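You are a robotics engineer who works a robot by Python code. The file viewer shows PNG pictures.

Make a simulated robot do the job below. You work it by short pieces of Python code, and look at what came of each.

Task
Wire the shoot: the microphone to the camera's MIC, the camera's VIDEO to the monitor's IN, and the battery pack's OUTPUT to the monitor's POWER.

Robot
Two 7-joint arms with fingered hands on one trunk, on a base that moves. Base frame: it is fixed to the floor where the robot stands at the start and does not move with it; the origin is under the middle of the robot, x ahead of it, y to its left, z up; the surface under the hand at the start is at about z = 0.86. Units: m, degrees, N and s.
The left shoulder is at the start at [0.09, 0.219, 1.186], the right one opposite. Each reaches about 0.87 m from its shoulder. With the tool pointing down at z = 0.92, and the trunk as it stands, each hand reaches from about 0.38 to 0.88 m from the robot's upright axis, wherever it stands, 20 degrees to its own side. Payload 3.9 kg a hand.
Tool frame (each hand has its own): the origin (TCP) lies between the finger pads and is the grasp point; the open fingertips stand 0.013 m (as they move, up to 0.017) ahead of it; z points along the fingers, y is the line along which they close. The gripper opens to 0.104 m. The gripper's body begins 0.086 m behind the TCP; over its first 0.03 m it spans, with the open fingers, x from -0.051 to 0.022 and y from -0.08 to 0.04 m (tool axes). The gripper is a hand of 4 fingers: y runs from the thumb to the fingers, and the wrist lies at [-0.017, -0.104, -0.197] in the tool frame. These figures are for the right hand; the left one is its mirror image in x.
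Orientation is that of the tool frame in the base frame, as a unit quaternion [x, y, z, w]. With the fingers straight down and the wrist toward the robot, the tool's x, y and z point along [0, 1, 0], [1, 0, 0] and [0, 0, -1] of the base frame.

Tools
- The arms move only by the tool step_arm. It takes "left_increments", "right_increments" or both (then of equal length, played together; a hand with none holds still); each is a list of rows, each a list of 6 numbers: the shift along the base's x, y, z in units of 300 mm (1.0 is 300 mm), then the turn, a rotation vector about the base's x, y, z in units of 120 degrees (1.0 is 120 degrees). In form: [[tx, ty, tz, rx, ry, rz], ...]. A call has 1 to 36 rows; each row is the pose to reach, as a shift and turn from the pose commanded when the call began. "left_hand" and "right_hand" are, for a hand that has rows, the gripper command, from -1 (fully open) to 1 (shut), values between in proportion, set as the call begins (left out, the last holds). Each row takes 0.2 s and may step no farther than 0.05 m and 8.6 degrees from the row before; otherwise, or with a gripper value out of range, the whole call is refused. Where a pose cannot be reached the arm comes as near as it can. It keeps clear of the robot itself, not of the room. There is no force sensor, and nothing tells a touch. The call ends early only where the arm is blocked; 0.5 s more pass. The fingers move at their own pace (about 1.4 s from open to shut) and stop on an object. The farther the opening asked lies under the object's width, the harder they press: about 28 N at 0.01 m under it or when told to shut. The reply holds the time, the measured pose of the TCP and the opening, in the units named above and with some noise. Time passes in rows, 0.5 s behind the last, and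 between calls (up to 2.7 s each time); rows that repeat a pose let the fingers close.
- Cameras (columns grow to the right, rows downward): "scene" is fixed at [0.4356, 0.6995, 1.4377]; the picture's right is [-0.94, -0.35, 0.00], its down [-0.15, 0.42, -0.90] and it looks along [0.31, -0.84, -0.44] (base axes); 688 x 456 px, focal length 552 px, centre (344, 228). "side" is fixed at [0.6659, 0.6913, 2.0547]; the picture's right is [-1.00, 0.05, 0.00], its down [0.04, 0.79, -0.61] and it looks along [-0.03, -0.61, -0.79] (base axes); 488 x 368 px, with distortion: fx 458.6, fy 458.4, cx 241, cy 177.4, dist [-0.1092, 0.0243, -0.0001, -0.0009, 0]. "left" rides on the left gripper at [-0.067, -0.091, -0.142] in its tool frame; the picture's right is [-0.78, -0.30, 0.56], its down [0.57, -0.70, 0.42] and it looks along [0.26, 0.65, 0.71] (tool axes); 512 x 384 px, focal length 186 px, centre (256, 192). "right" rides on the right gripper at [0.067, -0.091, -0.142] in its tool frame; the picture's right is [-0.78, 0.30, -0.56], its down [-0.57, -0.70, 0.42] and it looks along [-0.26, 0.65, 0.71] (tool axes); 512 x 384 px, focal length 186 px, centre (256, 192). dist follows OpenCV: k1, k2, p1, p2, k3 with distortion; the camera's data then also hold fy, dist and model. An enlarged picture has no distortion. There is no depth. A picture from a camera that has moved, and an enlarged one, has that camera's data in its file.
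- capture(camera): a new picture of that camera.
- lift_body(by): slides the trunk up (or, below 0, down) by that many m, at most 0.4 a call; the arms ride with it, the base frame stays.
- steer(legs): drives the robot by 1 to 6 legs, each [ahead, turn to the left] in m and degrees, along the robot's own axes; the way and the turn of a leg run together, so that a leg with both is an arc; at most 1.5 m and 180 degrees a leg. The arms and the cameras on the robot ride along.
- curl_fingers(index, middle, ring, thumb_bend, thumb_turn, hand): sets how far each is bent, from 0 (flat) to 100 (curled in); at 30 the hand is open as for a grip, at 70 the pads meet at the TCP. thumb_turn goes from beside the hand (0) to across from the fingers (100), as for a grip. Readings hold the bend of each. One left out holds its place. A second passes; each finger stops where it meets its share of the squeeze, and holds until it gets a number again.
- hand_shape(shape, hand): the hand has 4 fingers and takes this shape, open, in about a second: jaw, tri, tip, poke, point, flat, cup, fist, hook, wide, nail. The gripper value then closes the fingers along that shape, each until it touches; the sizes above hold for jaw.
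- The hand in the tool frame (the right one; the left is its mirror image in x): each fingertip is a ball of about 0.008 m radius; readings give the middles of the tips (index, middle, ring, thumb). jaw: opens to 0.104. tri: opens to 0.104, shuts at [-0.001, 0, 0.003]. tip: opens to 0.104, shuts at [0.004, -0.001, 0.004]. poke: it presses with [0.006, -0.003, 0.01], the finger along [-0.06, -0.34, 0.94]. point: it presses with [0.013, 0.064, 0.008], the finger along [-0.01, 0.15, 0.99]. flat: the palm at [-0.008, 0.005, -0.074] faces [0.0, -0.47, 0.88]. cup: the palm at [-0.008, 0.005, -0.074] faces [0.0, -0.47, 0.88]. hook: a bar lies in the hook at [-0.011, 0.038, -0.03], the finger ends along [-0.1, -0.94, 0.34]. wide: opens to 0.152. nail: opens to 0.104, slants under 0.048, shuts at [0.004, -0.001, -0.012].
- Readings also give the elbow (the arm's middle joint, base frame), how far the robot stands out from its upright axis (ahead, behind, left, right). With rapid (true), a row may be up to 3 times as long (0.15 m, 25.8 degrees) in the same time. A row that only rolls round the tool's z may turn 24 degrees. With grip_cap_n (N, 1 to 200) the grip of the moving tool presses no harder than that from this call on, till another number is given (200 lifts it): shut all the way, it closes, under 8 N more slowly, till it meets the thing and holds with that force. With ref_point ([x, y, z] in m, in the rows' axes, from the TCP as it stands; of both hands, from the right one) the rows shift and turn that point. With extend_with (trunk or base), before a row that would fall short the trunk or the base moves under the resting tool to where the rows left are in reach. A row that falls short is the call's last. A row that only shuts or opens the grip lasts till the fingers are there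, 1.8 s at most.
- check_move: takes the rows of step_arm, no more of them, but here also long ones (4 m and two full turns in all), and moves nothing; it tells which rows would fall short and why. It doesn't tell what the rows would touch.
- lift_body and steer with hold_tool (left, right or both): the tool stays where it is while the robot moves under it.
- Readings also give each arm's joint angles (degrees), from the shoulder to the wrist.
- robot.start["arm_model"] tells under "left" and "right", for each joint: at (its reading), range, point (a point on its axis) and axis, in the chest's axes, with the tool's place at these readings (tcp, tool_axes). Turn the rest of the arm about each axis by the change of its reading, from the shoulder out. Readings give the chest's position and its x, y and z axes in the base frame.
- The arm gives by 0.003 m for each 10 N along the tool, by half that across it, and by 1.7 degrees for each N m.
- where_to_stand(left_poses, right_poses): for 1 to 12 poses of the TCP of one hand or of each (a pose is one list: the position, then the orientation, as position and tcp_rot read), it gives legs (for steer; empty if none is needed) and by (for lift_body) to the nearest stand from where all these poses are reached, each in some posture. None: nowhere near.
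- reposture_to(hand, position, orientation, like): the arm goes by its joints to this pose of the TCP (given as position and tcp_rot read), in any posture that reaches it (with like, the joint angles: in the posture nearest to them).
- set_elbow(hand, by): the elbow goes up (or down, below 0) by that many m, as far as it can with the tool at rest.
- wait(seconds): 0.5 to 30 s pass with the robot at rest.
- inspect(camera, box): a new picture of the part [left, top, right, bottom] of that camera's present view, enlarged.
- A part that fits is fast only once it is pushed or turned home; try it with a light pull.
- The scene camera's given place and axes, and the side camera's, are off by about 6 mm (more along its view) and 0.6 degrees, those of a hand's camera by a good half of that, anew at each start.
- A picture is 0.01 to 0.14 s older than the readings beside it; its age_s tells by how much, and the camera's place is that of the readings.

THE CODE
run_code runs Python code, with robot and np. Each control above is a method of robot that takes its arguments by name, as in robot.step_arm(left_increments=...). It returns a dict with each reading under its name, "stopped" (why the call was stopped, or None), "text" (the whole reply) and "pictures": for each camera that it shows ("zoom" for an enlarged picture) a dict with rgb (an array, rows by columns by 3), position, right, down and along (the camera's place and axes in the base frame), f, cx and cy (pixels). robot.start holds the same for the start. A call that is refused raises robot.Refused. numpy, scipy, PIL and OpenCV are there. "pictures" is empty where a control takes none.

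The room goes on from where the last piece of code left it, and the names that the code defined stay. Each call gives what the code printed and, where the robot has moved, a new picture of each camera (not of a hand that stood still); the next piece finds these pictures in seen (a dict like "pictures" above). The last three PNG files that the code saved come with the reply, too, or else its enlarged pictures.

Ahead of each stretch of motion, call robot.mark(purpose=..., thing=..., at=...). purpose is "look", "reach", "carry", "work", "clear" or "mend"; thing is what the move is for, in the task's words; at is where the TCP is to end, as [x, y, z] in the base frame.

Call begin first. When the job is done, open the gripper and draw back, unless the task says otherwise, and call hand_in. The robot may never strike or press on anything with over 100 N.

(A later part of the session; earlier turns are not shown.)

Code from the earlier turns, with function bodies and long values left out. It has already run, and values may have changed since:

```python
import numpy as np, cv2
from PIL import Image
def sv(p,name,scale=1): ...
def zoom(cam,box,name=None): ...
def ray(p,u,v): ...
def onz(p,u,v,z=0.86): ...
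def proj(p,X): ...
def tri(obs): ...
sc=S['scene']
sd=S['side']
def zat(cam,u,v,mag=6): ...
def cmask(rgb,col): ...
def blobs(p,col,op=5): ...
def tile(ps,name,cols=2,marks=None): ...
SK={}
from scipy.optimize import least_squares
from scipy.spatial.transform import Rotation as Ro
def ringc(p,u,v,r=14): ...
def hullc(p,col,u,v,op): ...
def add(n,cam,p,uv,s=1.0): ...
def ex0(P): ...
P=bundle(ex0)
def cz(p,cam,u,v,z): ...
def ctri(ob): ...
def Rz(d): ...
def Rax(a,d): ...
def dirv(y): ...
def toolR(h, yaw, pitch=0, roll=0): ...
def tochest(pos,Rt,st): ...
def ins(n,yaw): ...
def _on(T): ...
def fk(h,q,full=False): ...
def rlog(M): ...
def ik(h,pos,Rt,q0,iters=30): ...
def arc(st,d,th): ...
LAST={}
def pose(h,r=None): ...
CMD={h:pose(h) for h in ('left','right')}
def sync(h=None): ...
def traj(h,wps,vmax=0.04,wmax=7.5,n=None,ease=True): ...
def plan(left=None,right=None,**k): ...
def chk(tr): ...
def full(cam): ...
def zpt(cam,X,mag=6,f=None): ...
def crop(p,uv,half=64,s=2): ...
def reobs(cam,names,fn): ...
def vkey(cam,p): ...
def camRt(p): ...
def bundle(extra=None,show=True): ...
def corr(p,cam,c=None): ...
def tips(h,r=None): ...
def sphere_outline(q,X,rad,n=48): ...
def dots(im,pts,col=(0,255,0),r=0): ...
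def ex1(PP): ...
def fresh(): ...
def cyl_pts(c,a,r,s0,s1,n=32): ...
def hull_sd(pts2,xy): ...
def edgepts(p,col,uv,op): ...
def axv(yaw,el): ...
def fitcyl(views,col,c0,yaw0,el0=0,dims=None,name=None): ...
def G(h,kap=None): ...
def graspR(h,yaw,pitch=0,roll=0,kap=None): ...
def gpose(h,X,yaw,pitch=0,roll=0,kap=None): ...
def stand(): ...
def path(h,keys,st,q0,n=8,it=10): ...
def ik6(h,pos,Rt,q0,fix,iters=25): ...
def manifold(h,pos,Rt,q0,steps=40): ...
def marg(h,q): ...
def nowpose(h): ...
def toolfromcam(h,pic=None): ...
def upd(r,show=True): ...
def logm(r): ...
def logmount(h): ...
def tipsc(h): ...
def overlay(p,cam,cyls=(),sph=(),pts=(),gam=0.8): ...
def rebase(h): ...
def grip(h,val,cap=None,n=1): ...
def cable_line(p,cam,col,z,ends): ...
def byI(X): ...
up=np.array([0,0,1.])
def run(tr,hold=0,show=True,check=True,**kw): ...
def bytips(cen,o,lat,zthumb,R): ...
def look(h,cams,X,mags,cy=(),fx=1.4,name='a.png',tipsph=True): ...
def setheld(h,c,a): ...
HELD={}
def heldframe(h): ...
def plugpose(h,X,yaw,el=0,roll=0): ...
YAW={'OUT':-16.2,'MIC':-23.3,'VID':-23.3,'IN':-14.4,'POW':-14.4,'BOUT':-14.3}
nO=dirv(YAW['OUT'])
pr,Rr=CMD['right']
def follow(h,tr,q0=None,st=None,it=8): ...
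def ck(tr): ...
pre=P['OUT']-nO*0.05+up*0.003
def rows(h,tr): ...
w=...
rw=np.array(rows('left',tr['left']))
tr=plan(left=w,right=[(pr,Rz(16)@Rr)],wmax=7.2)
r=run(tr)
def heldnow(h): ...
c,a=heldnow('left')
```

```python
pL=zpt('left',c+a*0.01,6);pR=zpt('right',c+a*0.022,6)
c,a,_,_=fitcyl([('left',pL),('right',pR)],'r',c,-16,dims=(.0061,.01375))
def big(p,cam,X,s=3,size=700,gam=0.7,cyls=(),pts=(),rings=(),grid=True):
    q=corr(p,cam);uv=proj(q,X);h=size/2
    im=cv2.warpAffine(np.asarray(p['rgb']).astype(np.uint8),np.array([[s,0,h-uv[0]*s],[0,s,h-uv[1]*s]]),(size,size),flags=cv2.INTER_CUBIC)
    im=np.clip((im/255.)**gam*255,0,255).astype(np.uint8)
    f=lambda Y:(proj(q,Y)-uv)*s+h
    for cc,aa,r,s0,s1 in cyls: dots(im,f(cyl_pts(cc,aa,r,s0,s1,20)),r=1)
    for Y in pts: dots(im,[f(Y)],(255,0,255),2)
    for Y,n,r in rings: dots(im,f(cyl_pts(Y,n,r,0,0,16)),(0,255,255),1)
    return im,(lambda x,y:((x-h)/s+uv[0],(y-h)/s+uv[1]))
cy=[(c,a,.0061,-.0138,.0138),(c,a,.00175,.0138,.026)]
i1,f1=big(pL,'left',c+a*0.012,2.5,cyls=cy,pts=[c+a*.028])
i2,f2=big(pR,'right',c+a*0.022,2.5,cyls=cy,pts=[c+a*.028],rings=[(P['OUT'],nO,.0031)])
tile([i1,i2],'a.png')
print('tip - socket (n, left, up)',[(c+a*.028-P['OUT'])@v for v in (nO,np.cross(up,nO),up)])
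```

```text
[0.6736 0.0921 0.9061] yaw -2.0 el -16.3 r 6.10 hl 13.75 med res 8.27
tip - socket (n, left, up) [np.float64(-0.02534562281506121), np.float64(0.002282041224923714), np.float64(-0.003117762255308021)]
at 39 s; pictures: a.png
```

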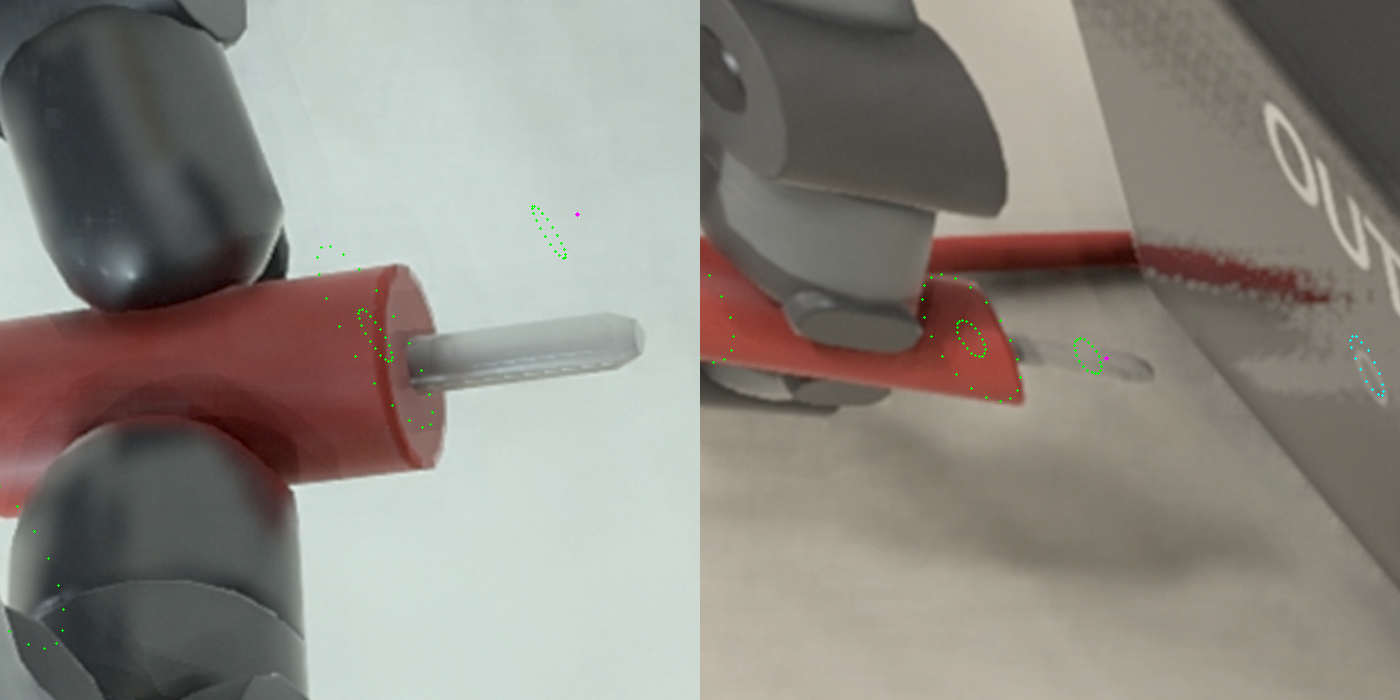

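```python
def fitman(obs,c0,a0,tip=.028,r=.0062,hl=.0138,prior=True):
    # obs: (cam,pic,f,{'tip':xy,'edge':[xy..],'face':xy})
    Q=[(corr(p,cam),{k:np.array([f(*x) for x in v]) if k in('edge','pin') else np.array(f(*v)) for k,v in d.items()}) for cam,p,f,d in obs]
    def un(x): return c0+x[:3]*1e-3,axv(x[3],x[4])
    def res(x):
        c,a=un(x);out=[]
        for q,d in Q:
            k=q['f']/((c-q['position'])@q['along'])/1000
            if 'tip' in d: out+=list((proj(q,c+a*tip)-d['tip'])/k*2)
            if 'face' in d: out+=list((proj(q,c+a*hl)-d['face'])/k)
            if 'edge' in d: out+=list(hull_sd(proj(q,cyl_pts(c,a,r,-hl,hl,64)),d['edge'])/k)
        if prior: out+=list(x[:3]*0.05)
        return np.array(out)
    s=least_squares(res,[0.01,0.01,0.01,np.degrees(np.arctan2(a0[1],a0[0])),np.degrees(np.arcsin(a0[2]))+0.01])
    c,a=un(s.x);print(c,'yaw %.1f el %.1f'%tuple(s.x[3:]),'res mm',np.round(s.fun,2))
    return c,a
def rel(X,n):
    v=dirv(YAW[n]);return np.round([(X-P[n])@u*1000 for u in (v,np.cross(up,v),up)],1)
c0,a0=heldnow('left')
c,a=fitman([('left',pL,f1,dict(tip=(645,337),face=(410,367),edge=[(300,281),(400,264),(30,316),(310,485),(425,469),(10,518)])),
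 ('right',pR,f2,dict(tip=(453,373),edge=[(10,362),(130,379),(220,391),(322,404),(250,278),(5,238)]))],c0,a0)
print('tip rel',rel(c+a*.028,'OUT'),'shift in hand',c-c0)
# socket seen in this right picture, on the face plane
def onplane(p,cam,uv,X,n):
    o,d=ray(corr(p,cam),*uv);return o+d*((X-o)@n)/(d@n)
o,d=ray(corr(pR,'right'),*f2(670,372));e=np.cross(d,nO);e/=np.linalg.norm(e)
print('ring offset across the ray, mm',(o-P['OUT'])@e*1000,e)
# box top in the left picture
pB=zoom('left',[260,100,400,320]);im=overlay(pB,'left',gam=0.6)
tl=np.cross(up,nO)
for s in (0.0635,-0.0635):
    dots(im,proj(corr(pB,'left'),[P['OUT']+tl*s+nO*t+up*0.032 for t in np.linspace(0,0.08,30)]))
dots(im,proj(corr(pB,'left'),[P['OUT']+tl*s+up*0.032 for s in np.linspace(-.0635,.0635,60)]))
Image.fromarray(cv2.resize(im,None,fx=2,fy=2)).save('a.png')
```

```text
[0.6747 0.0942 0.9041] yaw -21.0 el -4.4 res mm [-0.66 -0.04 -0.36  0.01 -0.35  0.2  -0.14 -0.06  0.02 -0.17  0.61 -0.17
  0.02 -0.14 -0.35 -0.23  0.01 -0.33  0.02 -0.01  0.03]
tip rel [-23.1  -4.3   0.5] shift in hand [ 0.0003 -0.0003  0.0006]
ring offset across the ray, mm 0.6691184244122559 [-0.1697 -0.5843 -0.7936]
at 39 s; pictures: a.png
```

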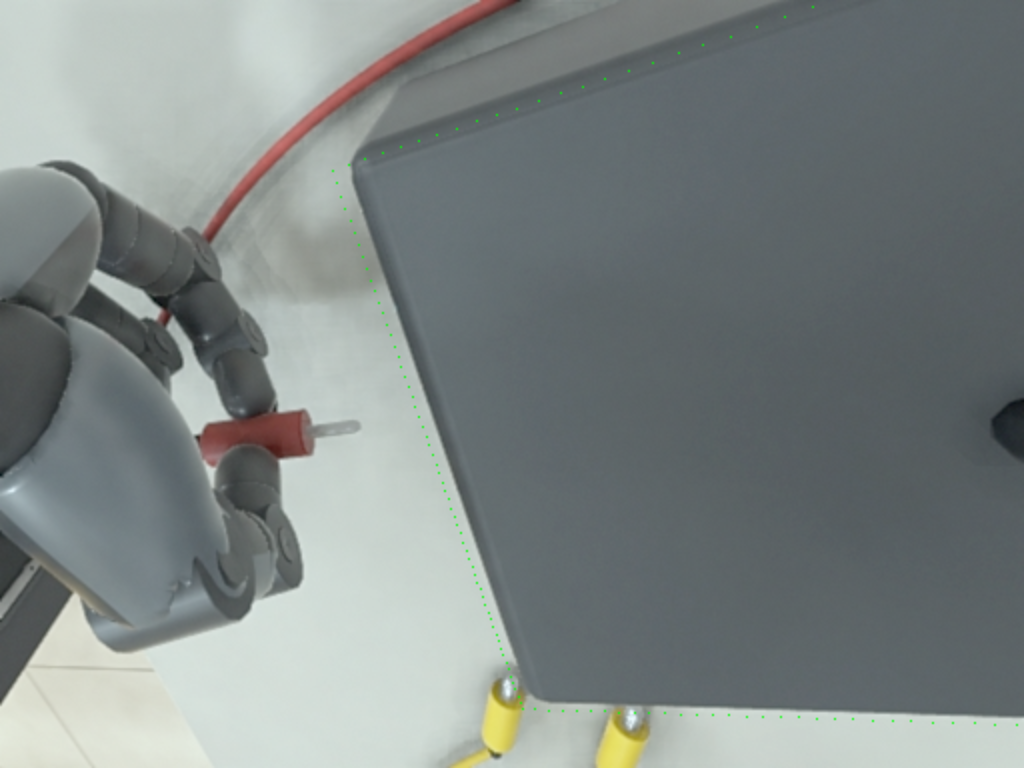

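```python
def aimpose(h,c,a,S,n,gap,tip,Rextra=None):
    ax=np.cross(a,n);s=np.linalg.norm(ax);Rd=Ro.from_rotvec(ax/s*np.arctan2(s,a@n)).as_matrix() if s>1e-9 else np.eye(3)
    if Rextra is not None: Rd=Rextra@Rd
    p,R=CMD[h];t=c+a*tip
    pm=toolfromcam(h)[0]
    return p+(S-n*gap-t)+(Rd-np.eye(3))@(pm-t),Rd@R
setheld('left',c,a)
S=P['OUT']+e*0.00067
w=aimpose('left',c,a,S,nO,0.004,.028)
r=run(plan(left=[w+(0.008,)],wmax=3));print(r['left_fingertips'])
c0,a0=heldnow('left');full('left');full('right')
pL=zpt('left',c0+a0*0.005,6);pR=zpt('right',c0+a0*0.018,6)
cy=[(c0,a0,.0061,-.0138,.0138),(c0,a0,.00175,.0138,.026)]
i1,f1=big(pL,'left',c0+a0*0.003,2.,cyls=cy,pts=[c0+a0*.028])
i2,f2=big(pR,'right',c0+a0*0.016,2.5,cyls=cy,pts=[c0+a0*.028],rings=[(P['OUT'],nO,.0031)])
tile([i1,i2],'a.png');print(rel(c0+a0*.028,'OUT'))
```

```text
NOTE ["left joints allow a turn about the tool's z of: [360.0, -30.0]"]
t 40.1 left [0.6885 0.0826 0.8961] err mm [-2.1 -1.7 -0.6] deg [-0.1 -0.1 -0.1] open 0.0058 q [25.7, 69.2, -36.1, 124.4, 87.7, -79.4, 155.5] chest z 1.203
[[-0.0079, 0.0085, -0.012], [0.0111, -0.002, -0.0556], [0.0299, -0.0046, -0.0627], [0.0003, -0.0141, -0.0131]]
[-4.2  0.1 -1.8]
at 40 s; pictures: scene, left, side, a.png
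```

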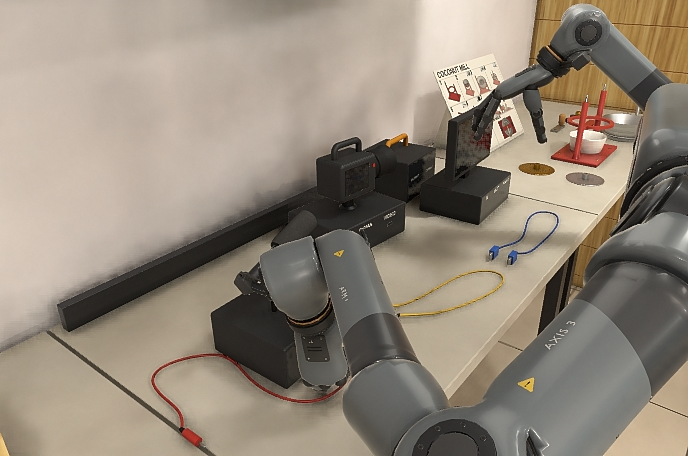

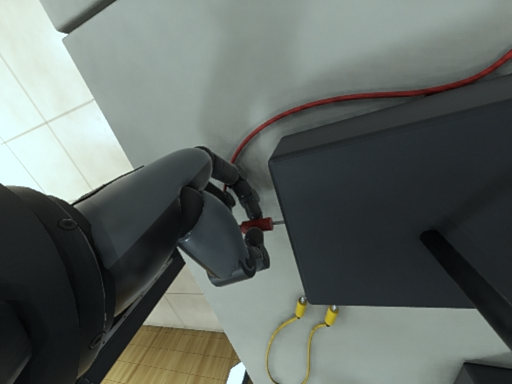

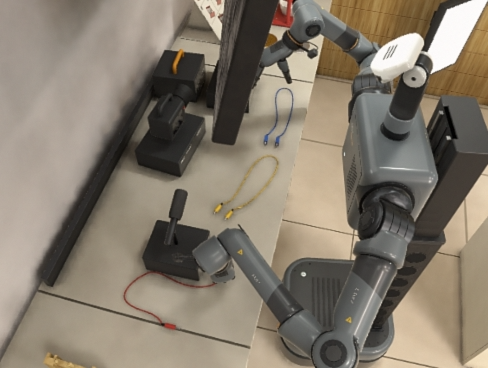

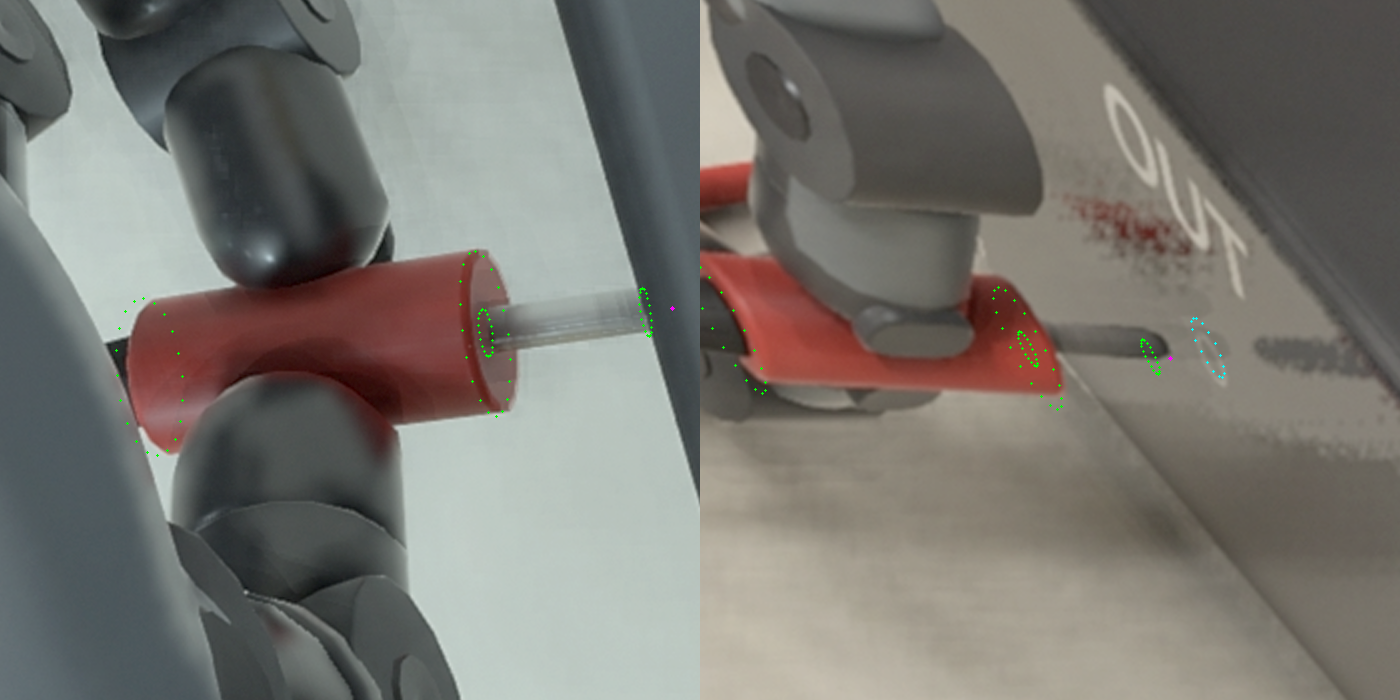

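```python
Image.fromarray(big(pR,'right',P['OUT'],7,900,gam=1.0)[0]).save('a.png');_,f3=big(pR,'right',P['OUT'],7,900)
A=onplane(pR,'right',f2(511.5,347.5),P['OUT'],nO);B=onplane(pR,'right',f2(509,356),P['OUT'],nO)
print(rel(A,'OUT')-rel(B,'OUT'),rel(B,'OUT'))
```

```text
[-0.  -1.1  2. ] [ 0.   0.1 -1.2]
at 40 s; pictures: a.png
```

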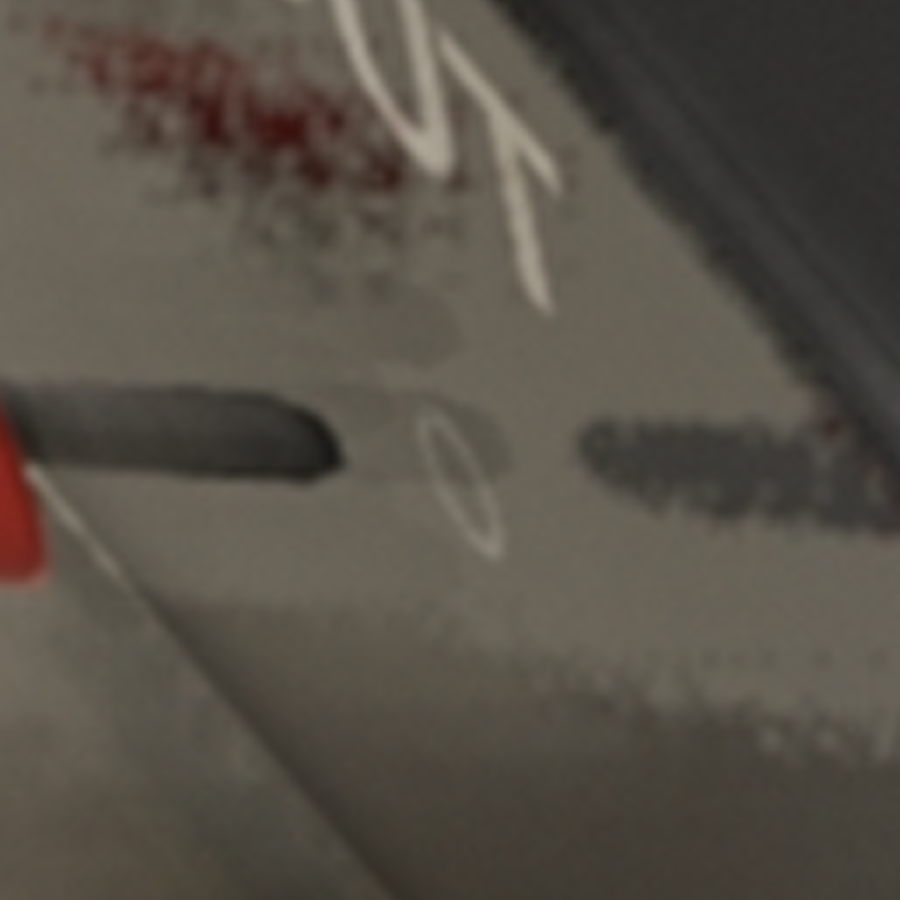

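```python
pole,e_=ctri([(SK['mic','scene'],'scene',107,8),(SK['mic','side'],'side',164,118),(SK['mic','left'],'left',195,33),(SK['mic','right'],'right',423,104)]);print(rel(pole,'OUT'),e_)
for nm,ob in dict(FL=[(SK['mic','scene'],'scene',168,250),(SK['mic','side'],'side',289,273),(SK['mic','left'],'left',108,207)],FR=[(SK['mic','scene'],'scene',488,5),(SK['mic','side'],'side',359,41),(SK['mic','left'],'left',376,110),(SK['mic','right'],'right',333,276)]).items():
    print(nm,rel(ctri(ob)[0],'OUT'))
pP=zpt('left',pole,4)
cyp=[(pole,up,.0045,0,0.01)]
i1,fp=big(pP,'left',pole,1.6,cyls=cyp,gam=0.5)
i2,_=big(SK['mic','left'],'left',pole,6,cyls=cyp,gam=0.5)
i3,_=big(SK['mic','right'],'right',pole,6,cyls=cyp,gam=0.5)
i4,_=big(SK['mic','side'],'side',pole,8,cyls=cyp,gam=0.5)
tile([i1,i2,i3,i4],'a.png')
```

```text
[79.9 -0.4 34. ] [0.0006148066150104304, 0.000581803302252553, 0.0005475652724795665, 0.0006849043195593203]
FL [ 1.7 62.3 33.8]
FR [  1.9 -62.   32.6]
at 40 s; pictures: a.png
```

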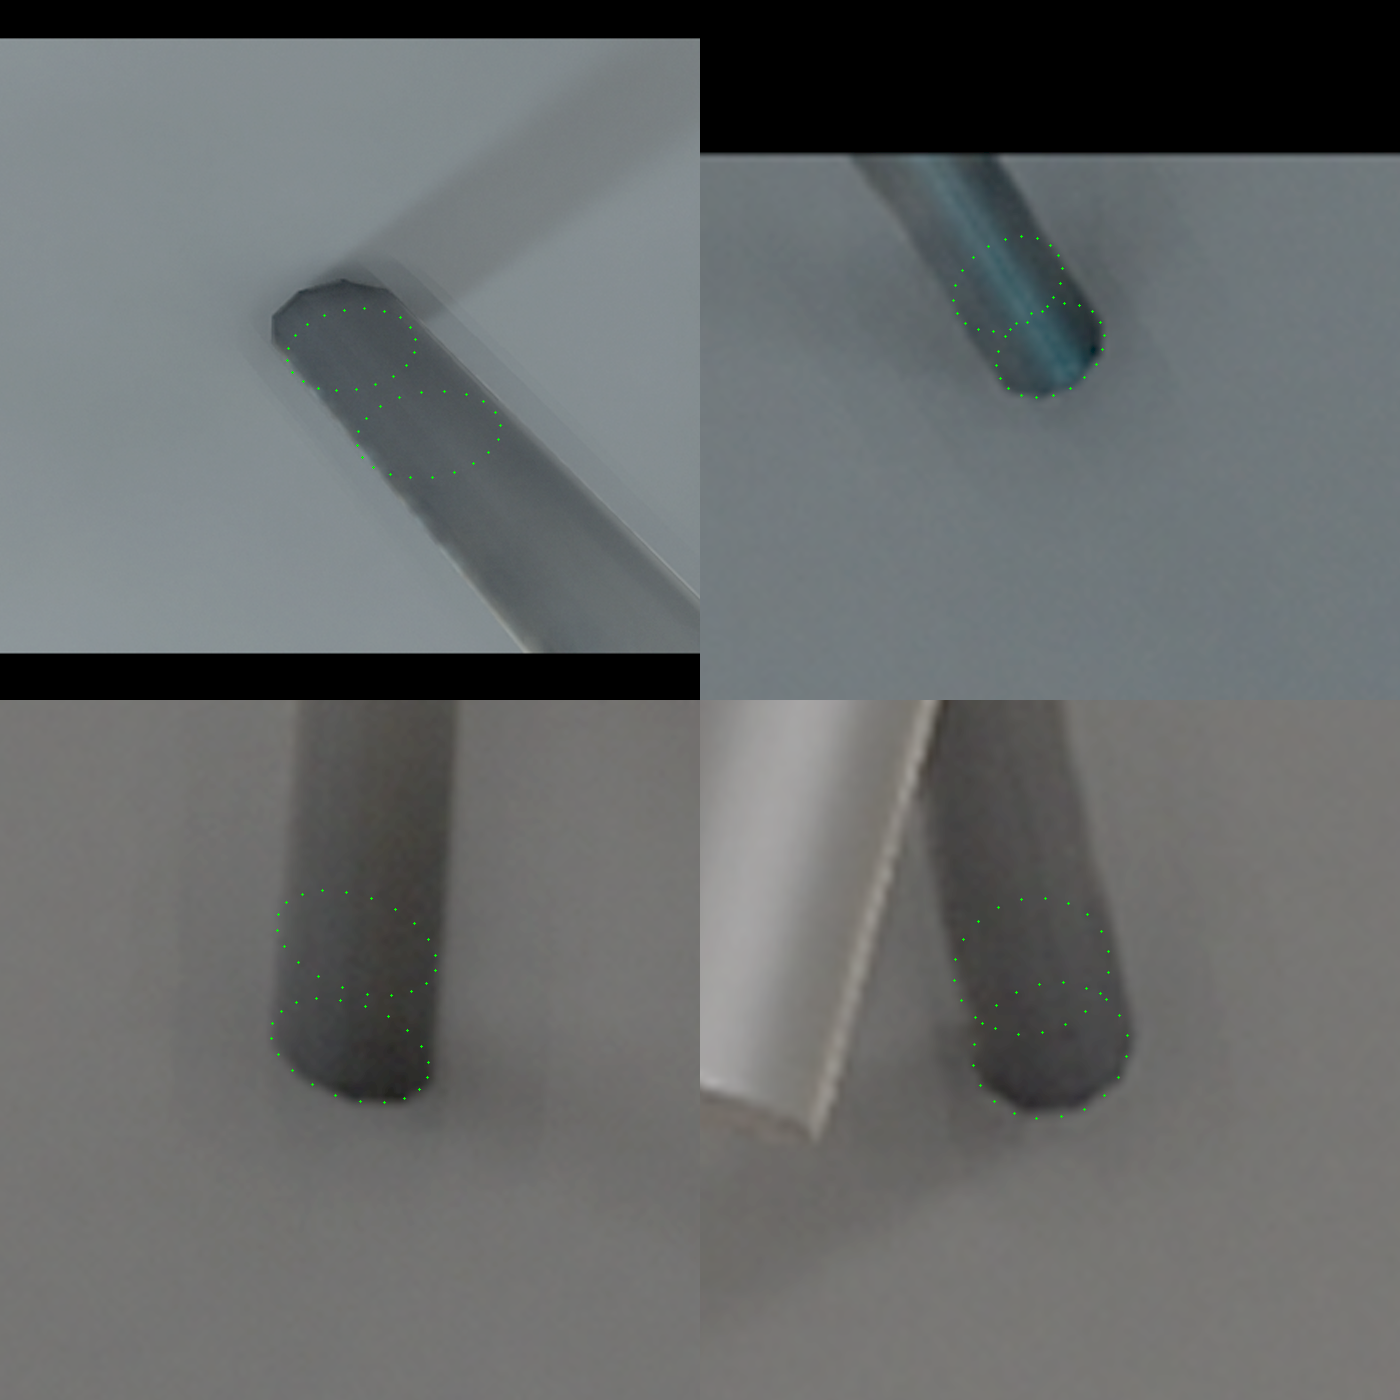

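```python
tl=np.cross(up,nO);p0,R0=CMD['left'];p1=p0+tl*0.0002-up*0.0014
robot.mark(purpose='work',thing='red plug into the microphone OUT',at=list(map(float,p1+nO*0.018)))
tr={'left':[(p1,R0),(p1+nO*0.002,R0),(p1+nO*0.004,R0),(p1+nO*0.006,R0),(p1+nO*0.0085,R0),(p1+nO*0.011,R0)]}
r=run(tr);print(r['left_fingertips'])
def insview(h,cams,n,tip=.028,hl=.0138,rr=.0061,pr=.00175,s=2.2,mag=6):
    c0,a0=heldnow(h);out=[];ims=[]
    for cam in cams:
        full(cam);p=zpt(cam,c0+a0*0.010,mag)
        im,f=big(p,cam,c0+a0*0.010,s*(0.8 if cam==h else 1),640,cyls=[(c0,a0,rr,-hl,hl)],pts=[c0+a0*tip],rings=[(P[n],dirv(YAW[n]),.0031)])
        ims.append(im);out.append((cam,p,f))
    tile(ims,'a.png',min(3,len(ims)));print('pred tip',rel(c0+a0*tip,n));return out
V=insview('left',['left','right'],'OUT')
```

```text
NOTE ["left joints allow a turn about the tool's z of: [360.0, -30.0]"]
t 41.6 left [0.6993 0.0797 0.8955] err mm [-2.  -1.7  0.2] deg [-0.3 -0.1 -0.2] open 0.0058 q [27.3, 67.5, -37.0, 122.0, 87.5, -80.1, 154.9] chest z 1.203
[[-0.0079, 0.0085, -0.012], [0.0111, -0.002, -0.0556], [0.0299, -0.0046, -0.0627], [-0.0001, -0.0134, -0.0131]]
pred tip [ 6.5  1.  -2.9]
at 42 s; pictures: scene, left, side, a.png
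```

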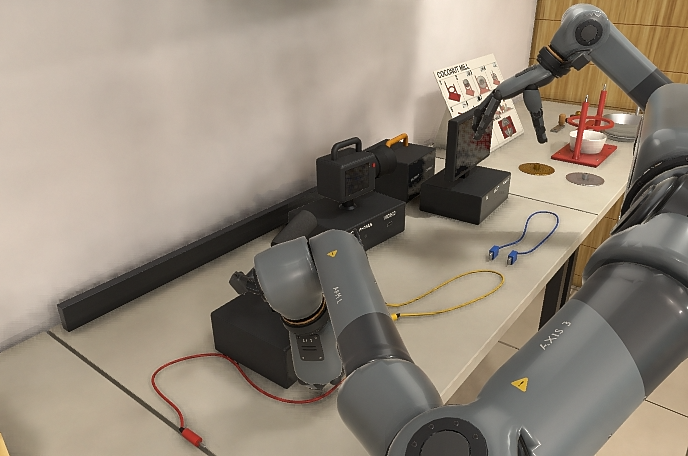

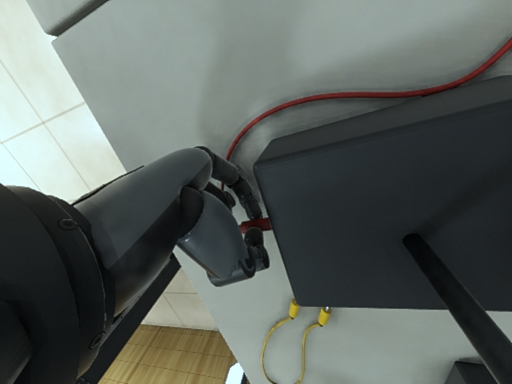

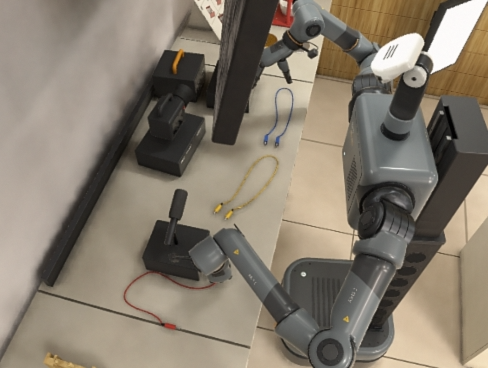

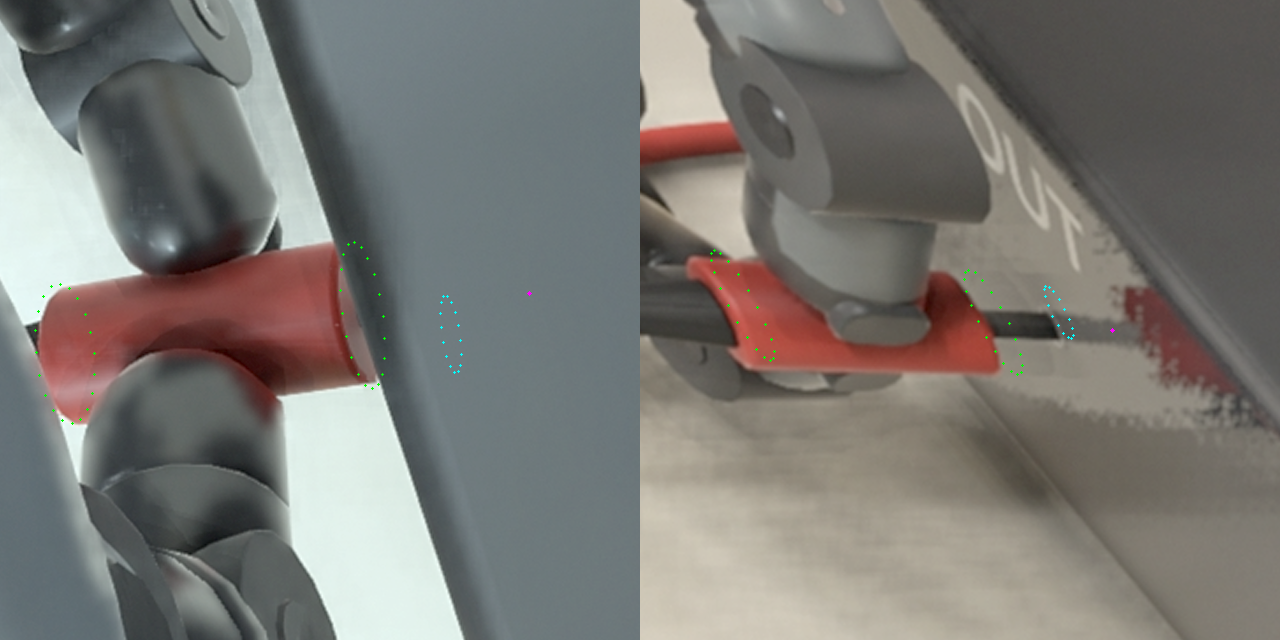

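```python
p1,R0=CMD['left']
tr={'left':[(p1+nO*s,R0) for s in (0.0025,0.005,0.007,0.009,0.0105)]}
r=run(tr);print(r['left_fingertips'])
V=insview('left',['left','right'],'OUT')
```

```text
NOTE ["left joints allow a turn about the tool's z of: [360.0, -70.0]"]
t 42.8 left [0.7082 0.0775 0.8936] err mm [-3.1 -1.  -1.7] deg [-0.1 -0.1 -0.2] open 0.0055 q [28.8, 66.0, -37.6, 119.9, 87.4, -80.9, 154.3] chest z 1.2025
[[-0.0077, 0.0091, -0.0114], [0.0111, -0.002, -0.0556], [0.0299, -0.0046, -0.0627], [-0.0001, -0.0134, -0.0131]]
pred tip [16.7  0.7 -2.8]
at 43 s; pictures: scene, left, side, a.png
```

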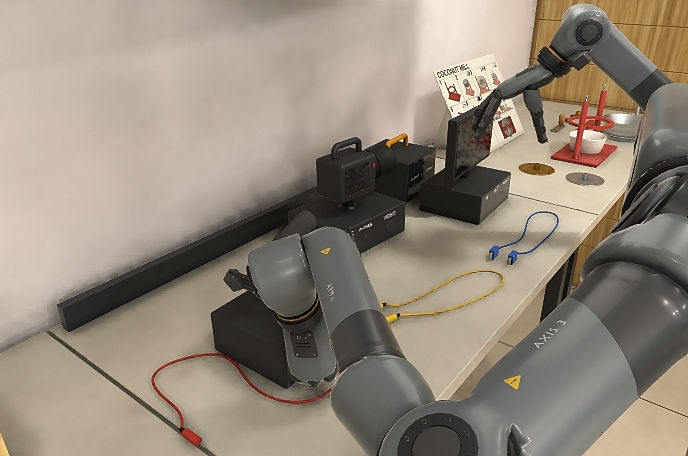

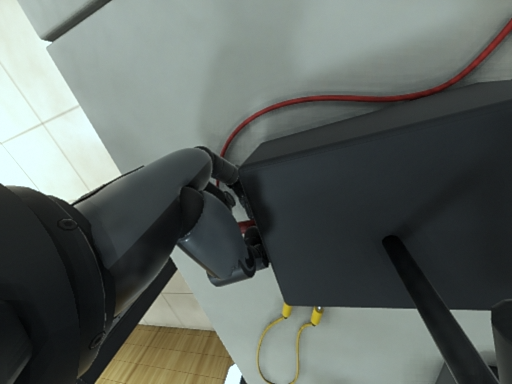

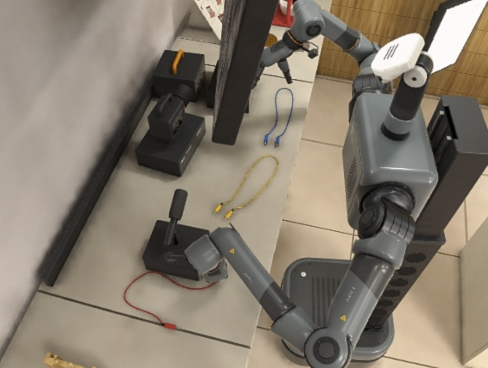

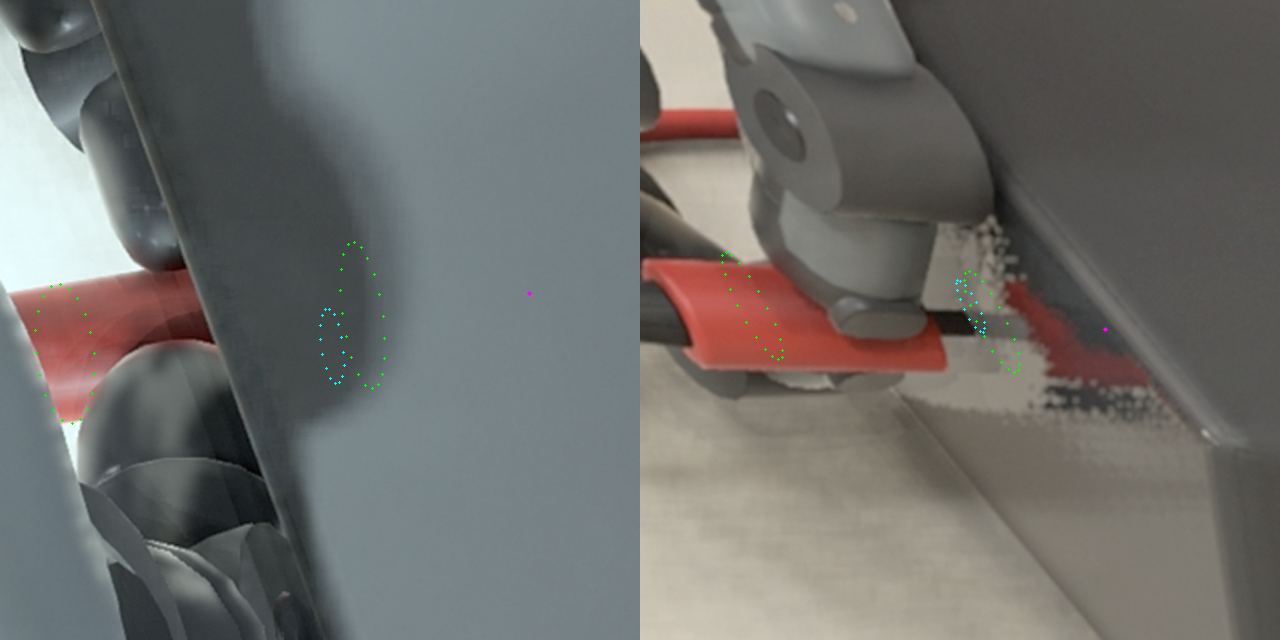

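```python
p1,R0=CMD['left'];zt=R0[:,2]
pc=np.array([-0.004,-0.001,-0.0125])
Rn=Rax(zt,6)@R0
print('skew now/after',[np.degrees(np.arctan2(-(R.T@nO)[1],-(R.T@nO)[0])) for R in (R0,Rn)])
X0=p1+R0@pc
zp=zt-nO*(zt@nO);zp/=np.linalg.norm(zp)
tr={'left':[(p1,R0),(p1,R0)]}
CM=CMD['left']
tr2=plan(left=[(X0-nO*0.026+zp*0.0025-Rn@pc,Rn,0.007)],wmax=3)
tr={'left':tr['left']+tr2['left']}
r=run(tr,left_hand=0.67);print(r['left_fingertips'])
T=tipsc('left');print([rel(t,'OUT') for t in T[[0,3]]])
V=look('left',['left','right'],P['OUT']-nO*0.028,[5,6],cy=[(P['OUT']-nO*0.0192,nO,.0061,-.0138,.0138)])
```

```text
skew now/after [np.float64(21.829242351876957), np.float64(15.829242351876955)]
NOTE ["left joints allow a turn about the tool's z of: [360.0, -80.0]"]
t 45.6 left [0.684  0.083  0.8926] err mm [-1.8 -1.  -0.9] deg [-0.3  0.1  0.1] open 0.0175 q [23.4, 70.5, -36.3, 127.2, 83.3, -76.1, 152.7] chest z 1.2025
[[-0.0083, 0.0155, -0.011], [0.0112, -0.0026, -0.0459], [0.0303, -0.0067, -0.0542], [-0.0006, -0.0172, -0.0128]]
[array([-36.9,   9.1, -16.6]), array([-35.7,  -8.2,  12.3])]
at 46 s; pictures: scene, left, side, a.png
```

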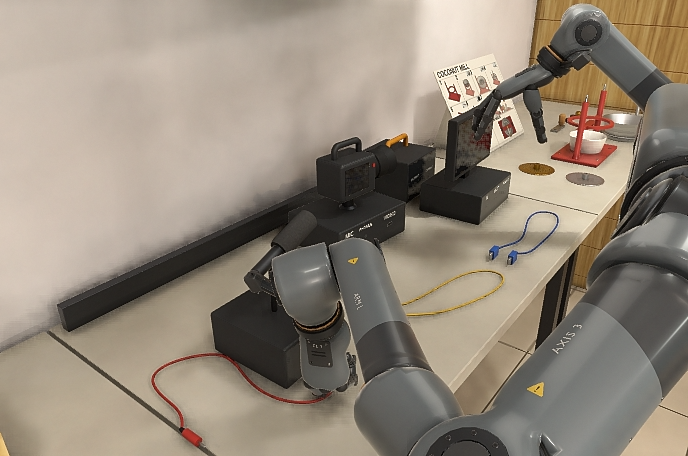

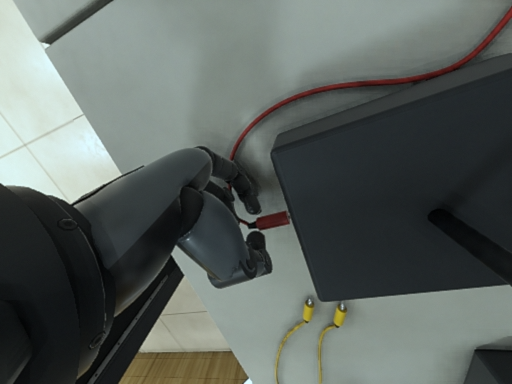

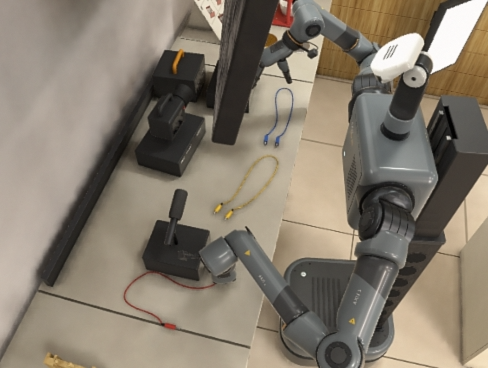

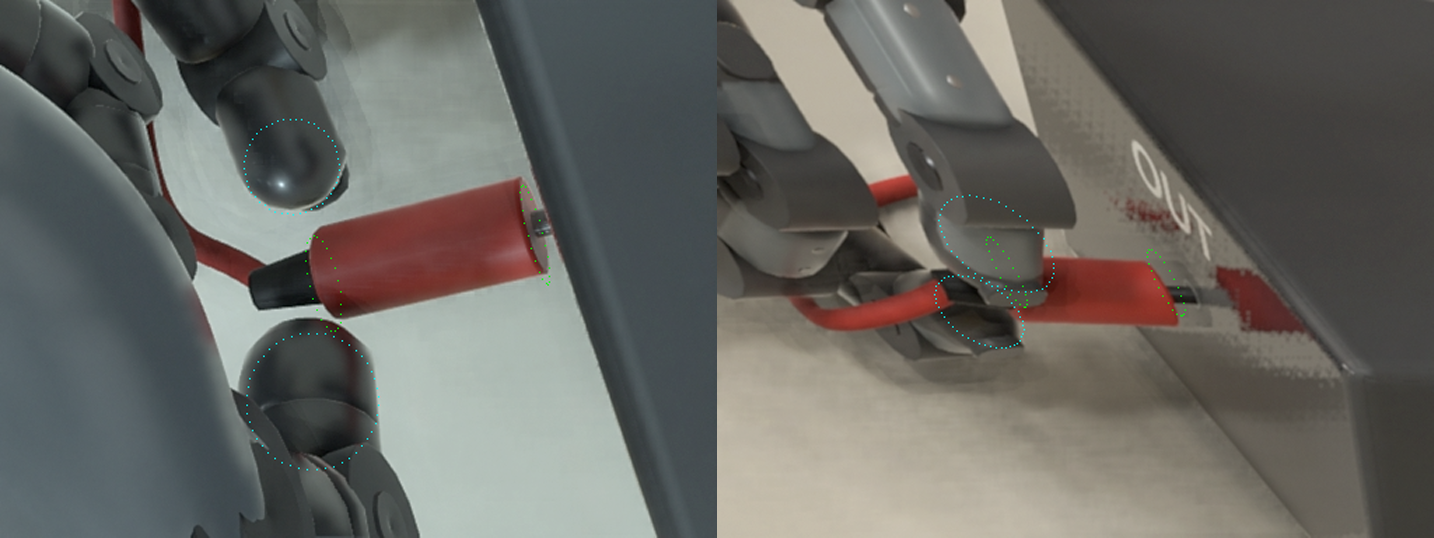

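```python
p1,R0=CMD['left']
pa=p1-nO*0.0022+zp*0.0018
r=run({'left':[(pa,R0)]},show=False)
r=grip('left',1,6)
pb=pa-zp*0.0015
tr={'left':[(pb+nO*s,R0) for s in (0.001,0.0035,0.006,0.008,0.0095)]}
r=run(tr);print(r['left_fingertips'])
T=tipsc('left');print([rel(t,'OUT') for t in T[[0,3]]])
V=look('left',['left','right'],P['OUT']-nO*0.024,[5,6],cy=[(P['OUT']-nO*0.0138,nO,.0061,-.0138,.0138)],fx=1.6)
```

```text
NOTE ["left joints allow a turn about the tool's z of: [360.0, -80.0]"]
NOTE ["left joints allow a turn about the tool's z of: [360.0, -80.0]"]
t 47.5 left [0.6817 0.081  0.8927] err mm [-1.6 -2.2  0.2] deg [-0.3  0.2  0.1] open 0.0023 q [23.1, 70.6, -36.3, 127.7, 83.2, -76.0, 153.1] chest z 1.2025
[[-0.0083, 0.0055, -0.0118], [0.0106, -0.0032, -0.0508], [0.0301, -0.0076, -0.0589], [-0.0011, -0.0122, -0.0136]] [76.0, 96.0, 98.0, 50.0, 100.0]
NOTE ["left joints allow a turn about the tool's z of: [360.0, -80.0]"]
t 49.0 left [0.6861 0.0818 0.891 ] err mm [-6.7  0.1 -2.3] deg [-0.2  0.5  0.3] open 0.0019 q [24.1, 69.7, -36.7, 126.3, 83.5, -76.7, 152.7] chest z 1.2022
[[-0.0083, 0.0055, -0.0118], [0.0113, -0.0026, -0.0568], [0.0299, -0.0055, -0.0636], [0.0004, -0.0106, -0.014]]
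[array([-32.3,   3.6,  -9.3]), array([-36.5,  -5.4,   6.2])]
at 49 s; pictures: scene, left, side, a.png
```

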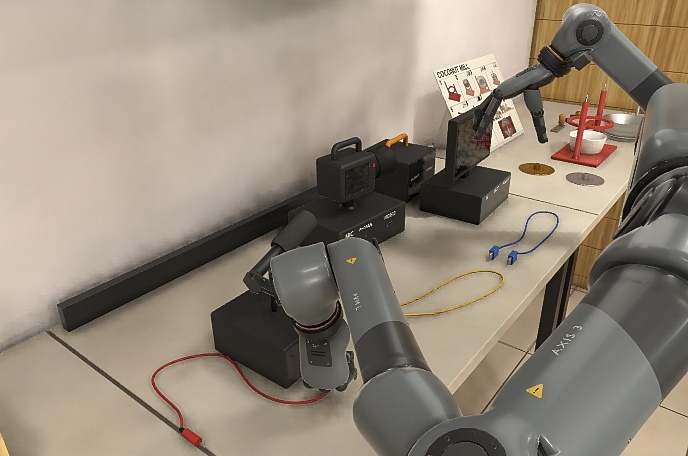

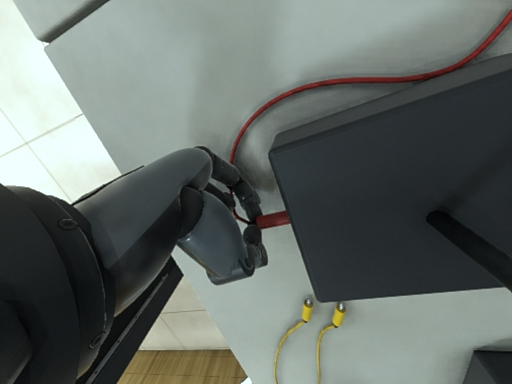

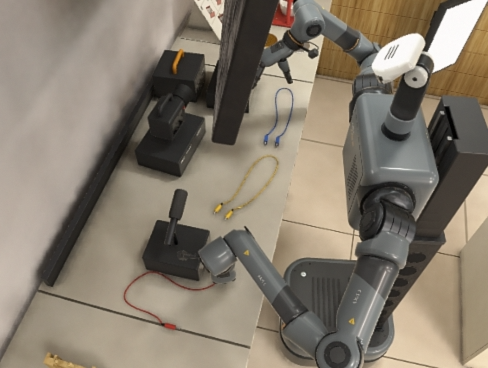

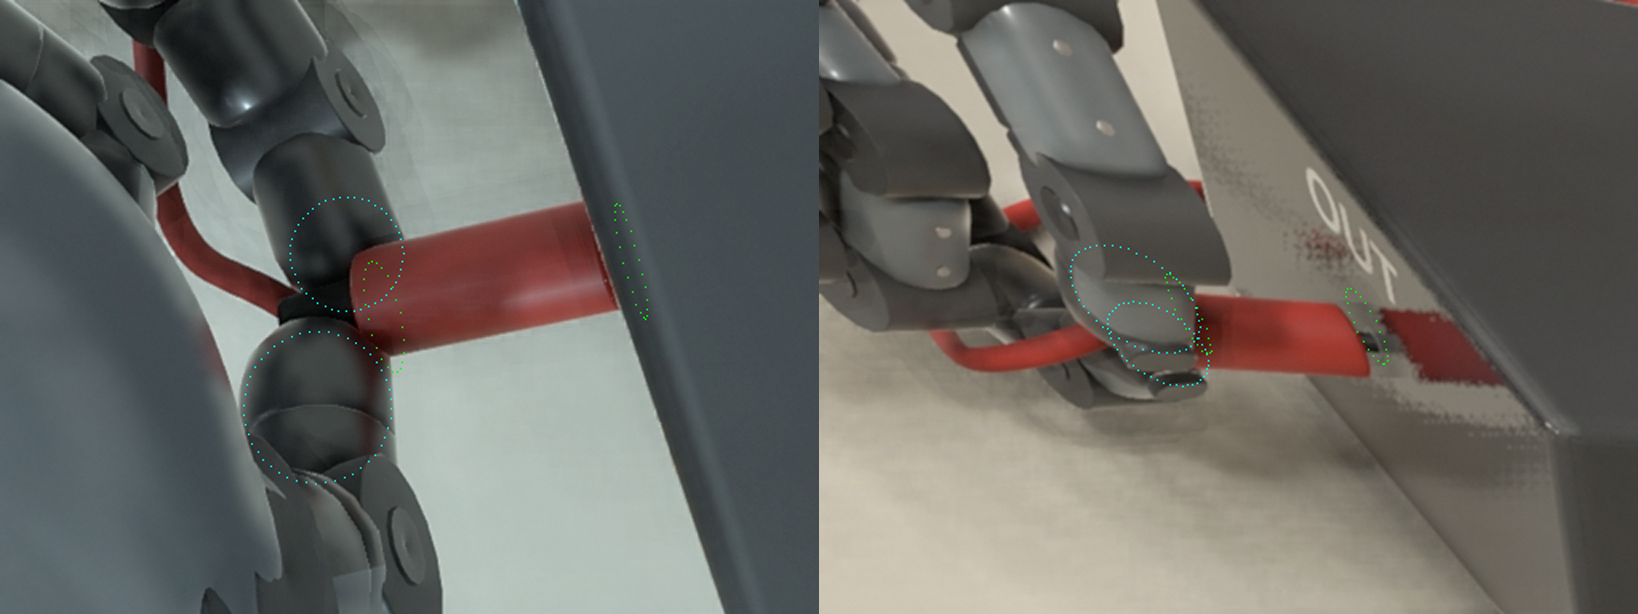

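```python
pa_=zat('scene',250,335,4)
M0=np.asarray(sc['rgb']).astype(np.uint8);M1=np.asarray(robot.capture(camera='scene')['pictures']['scene']['rgb']).astype(np.uint8)
d0=np.asarray(sd['rgb']).astype(np.uint8);d1=np.asarray(robot.capture(camera='side')['pictures']['side']['rgb']).astype(np.uint8)
def mix(A,B,box,s):
    g=lambda I:cv2.resize(cv2.cvtColor(I[box[1]:box[3],box[0]:box[2]],cv2.COLOR_RGB2GRAY),None,fx=s,fy=s,interpolation=cv2.INTER_CUBIC)
    return np.stack([g(A),g(B),g(B)],-1)
pR=zpt('right',P['OUT']-nO*0.005,6)
i3,f3=big(pR,'right',P['OUT']-nO*0.003,5,600,gam=0.8)
tile([mix(M0,M1,(195,260,320,400),4.3),mix(d0,d1,(130,200,220,290),6.6),i3],'a.png',3)
print(LAST['chest position'],LAST['chest axes'],LAST['robot x, y, heading'])
```

```text
[0.206, -0.0129, 1.2022] [[0.9917, -0.1286, 0.0016], [0.1286, 0.9917, -0.0005], [-0.0015, 0.0007, 1.0]] [0.2056, -0.0125, -7.2]
at 49 s; pictures: a.png
```

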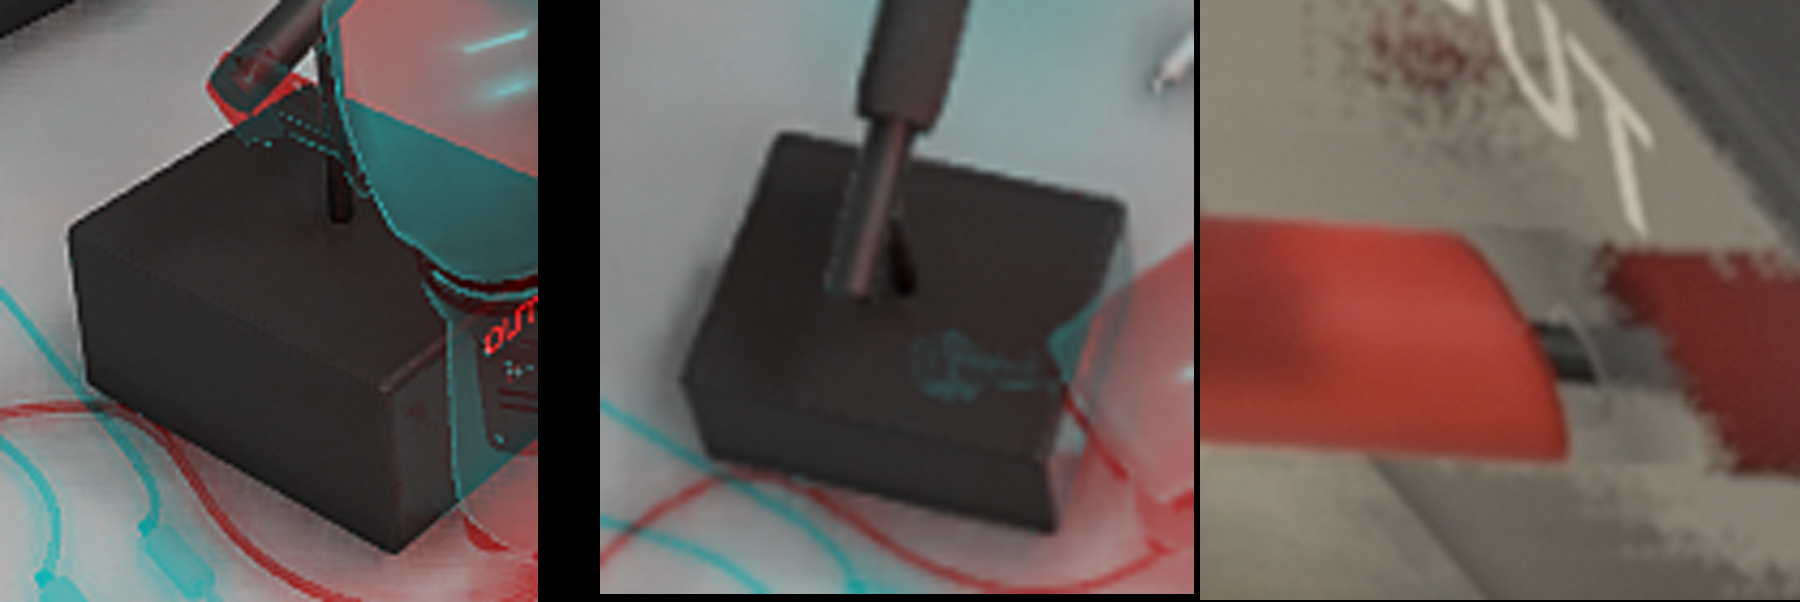

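```python
p1,R0=CMD['left']
r=run({'left':[(p1+nO*s,R0) for s in (0.0015,0.003)]});print(r['left_fingertips'],r['chest position'])
full('right');pR=zpt('right',P['OUT']-nO*0.012,6);full('left');pL=zpt('left',P['OUT']-nO*0.024,6)
i3,f3=big(pR,'right',P['OUT']-nO*0.003,5,600,gam=0.8);i2,_=big(pR,'right',P['OUT']-nO*0.02,1.8,600);i1,_=big(pL,'left',P['OUT']-nO*0.028,1.5,600)
tile([i1,i2,i3],'a.png',3)
```

```text
NOTE ["left joints allow a turn about the tool's z of: [360.0, -80.0]"]
t 49.8 left [0.6901 0.0813 0.8924] err mm [-5.6  0.4 -0.9] deg [-0.2  0.5  0.2] open 0.002 q [24.6, 69.3, -36.9, 125.6, 83.5, -76.9, 152.5] chest z 1.2023
[[-0.0083, 0.0055, -0.0118], [0.0113, -0.0026, -0.0568], [0.0299, -0.0055, -0.0636], [0.0004, -0.0106, -0.014]] [0.206, -0.0126, 1.2023]
at 50 s; pictures: scene, left, side, a.png
```

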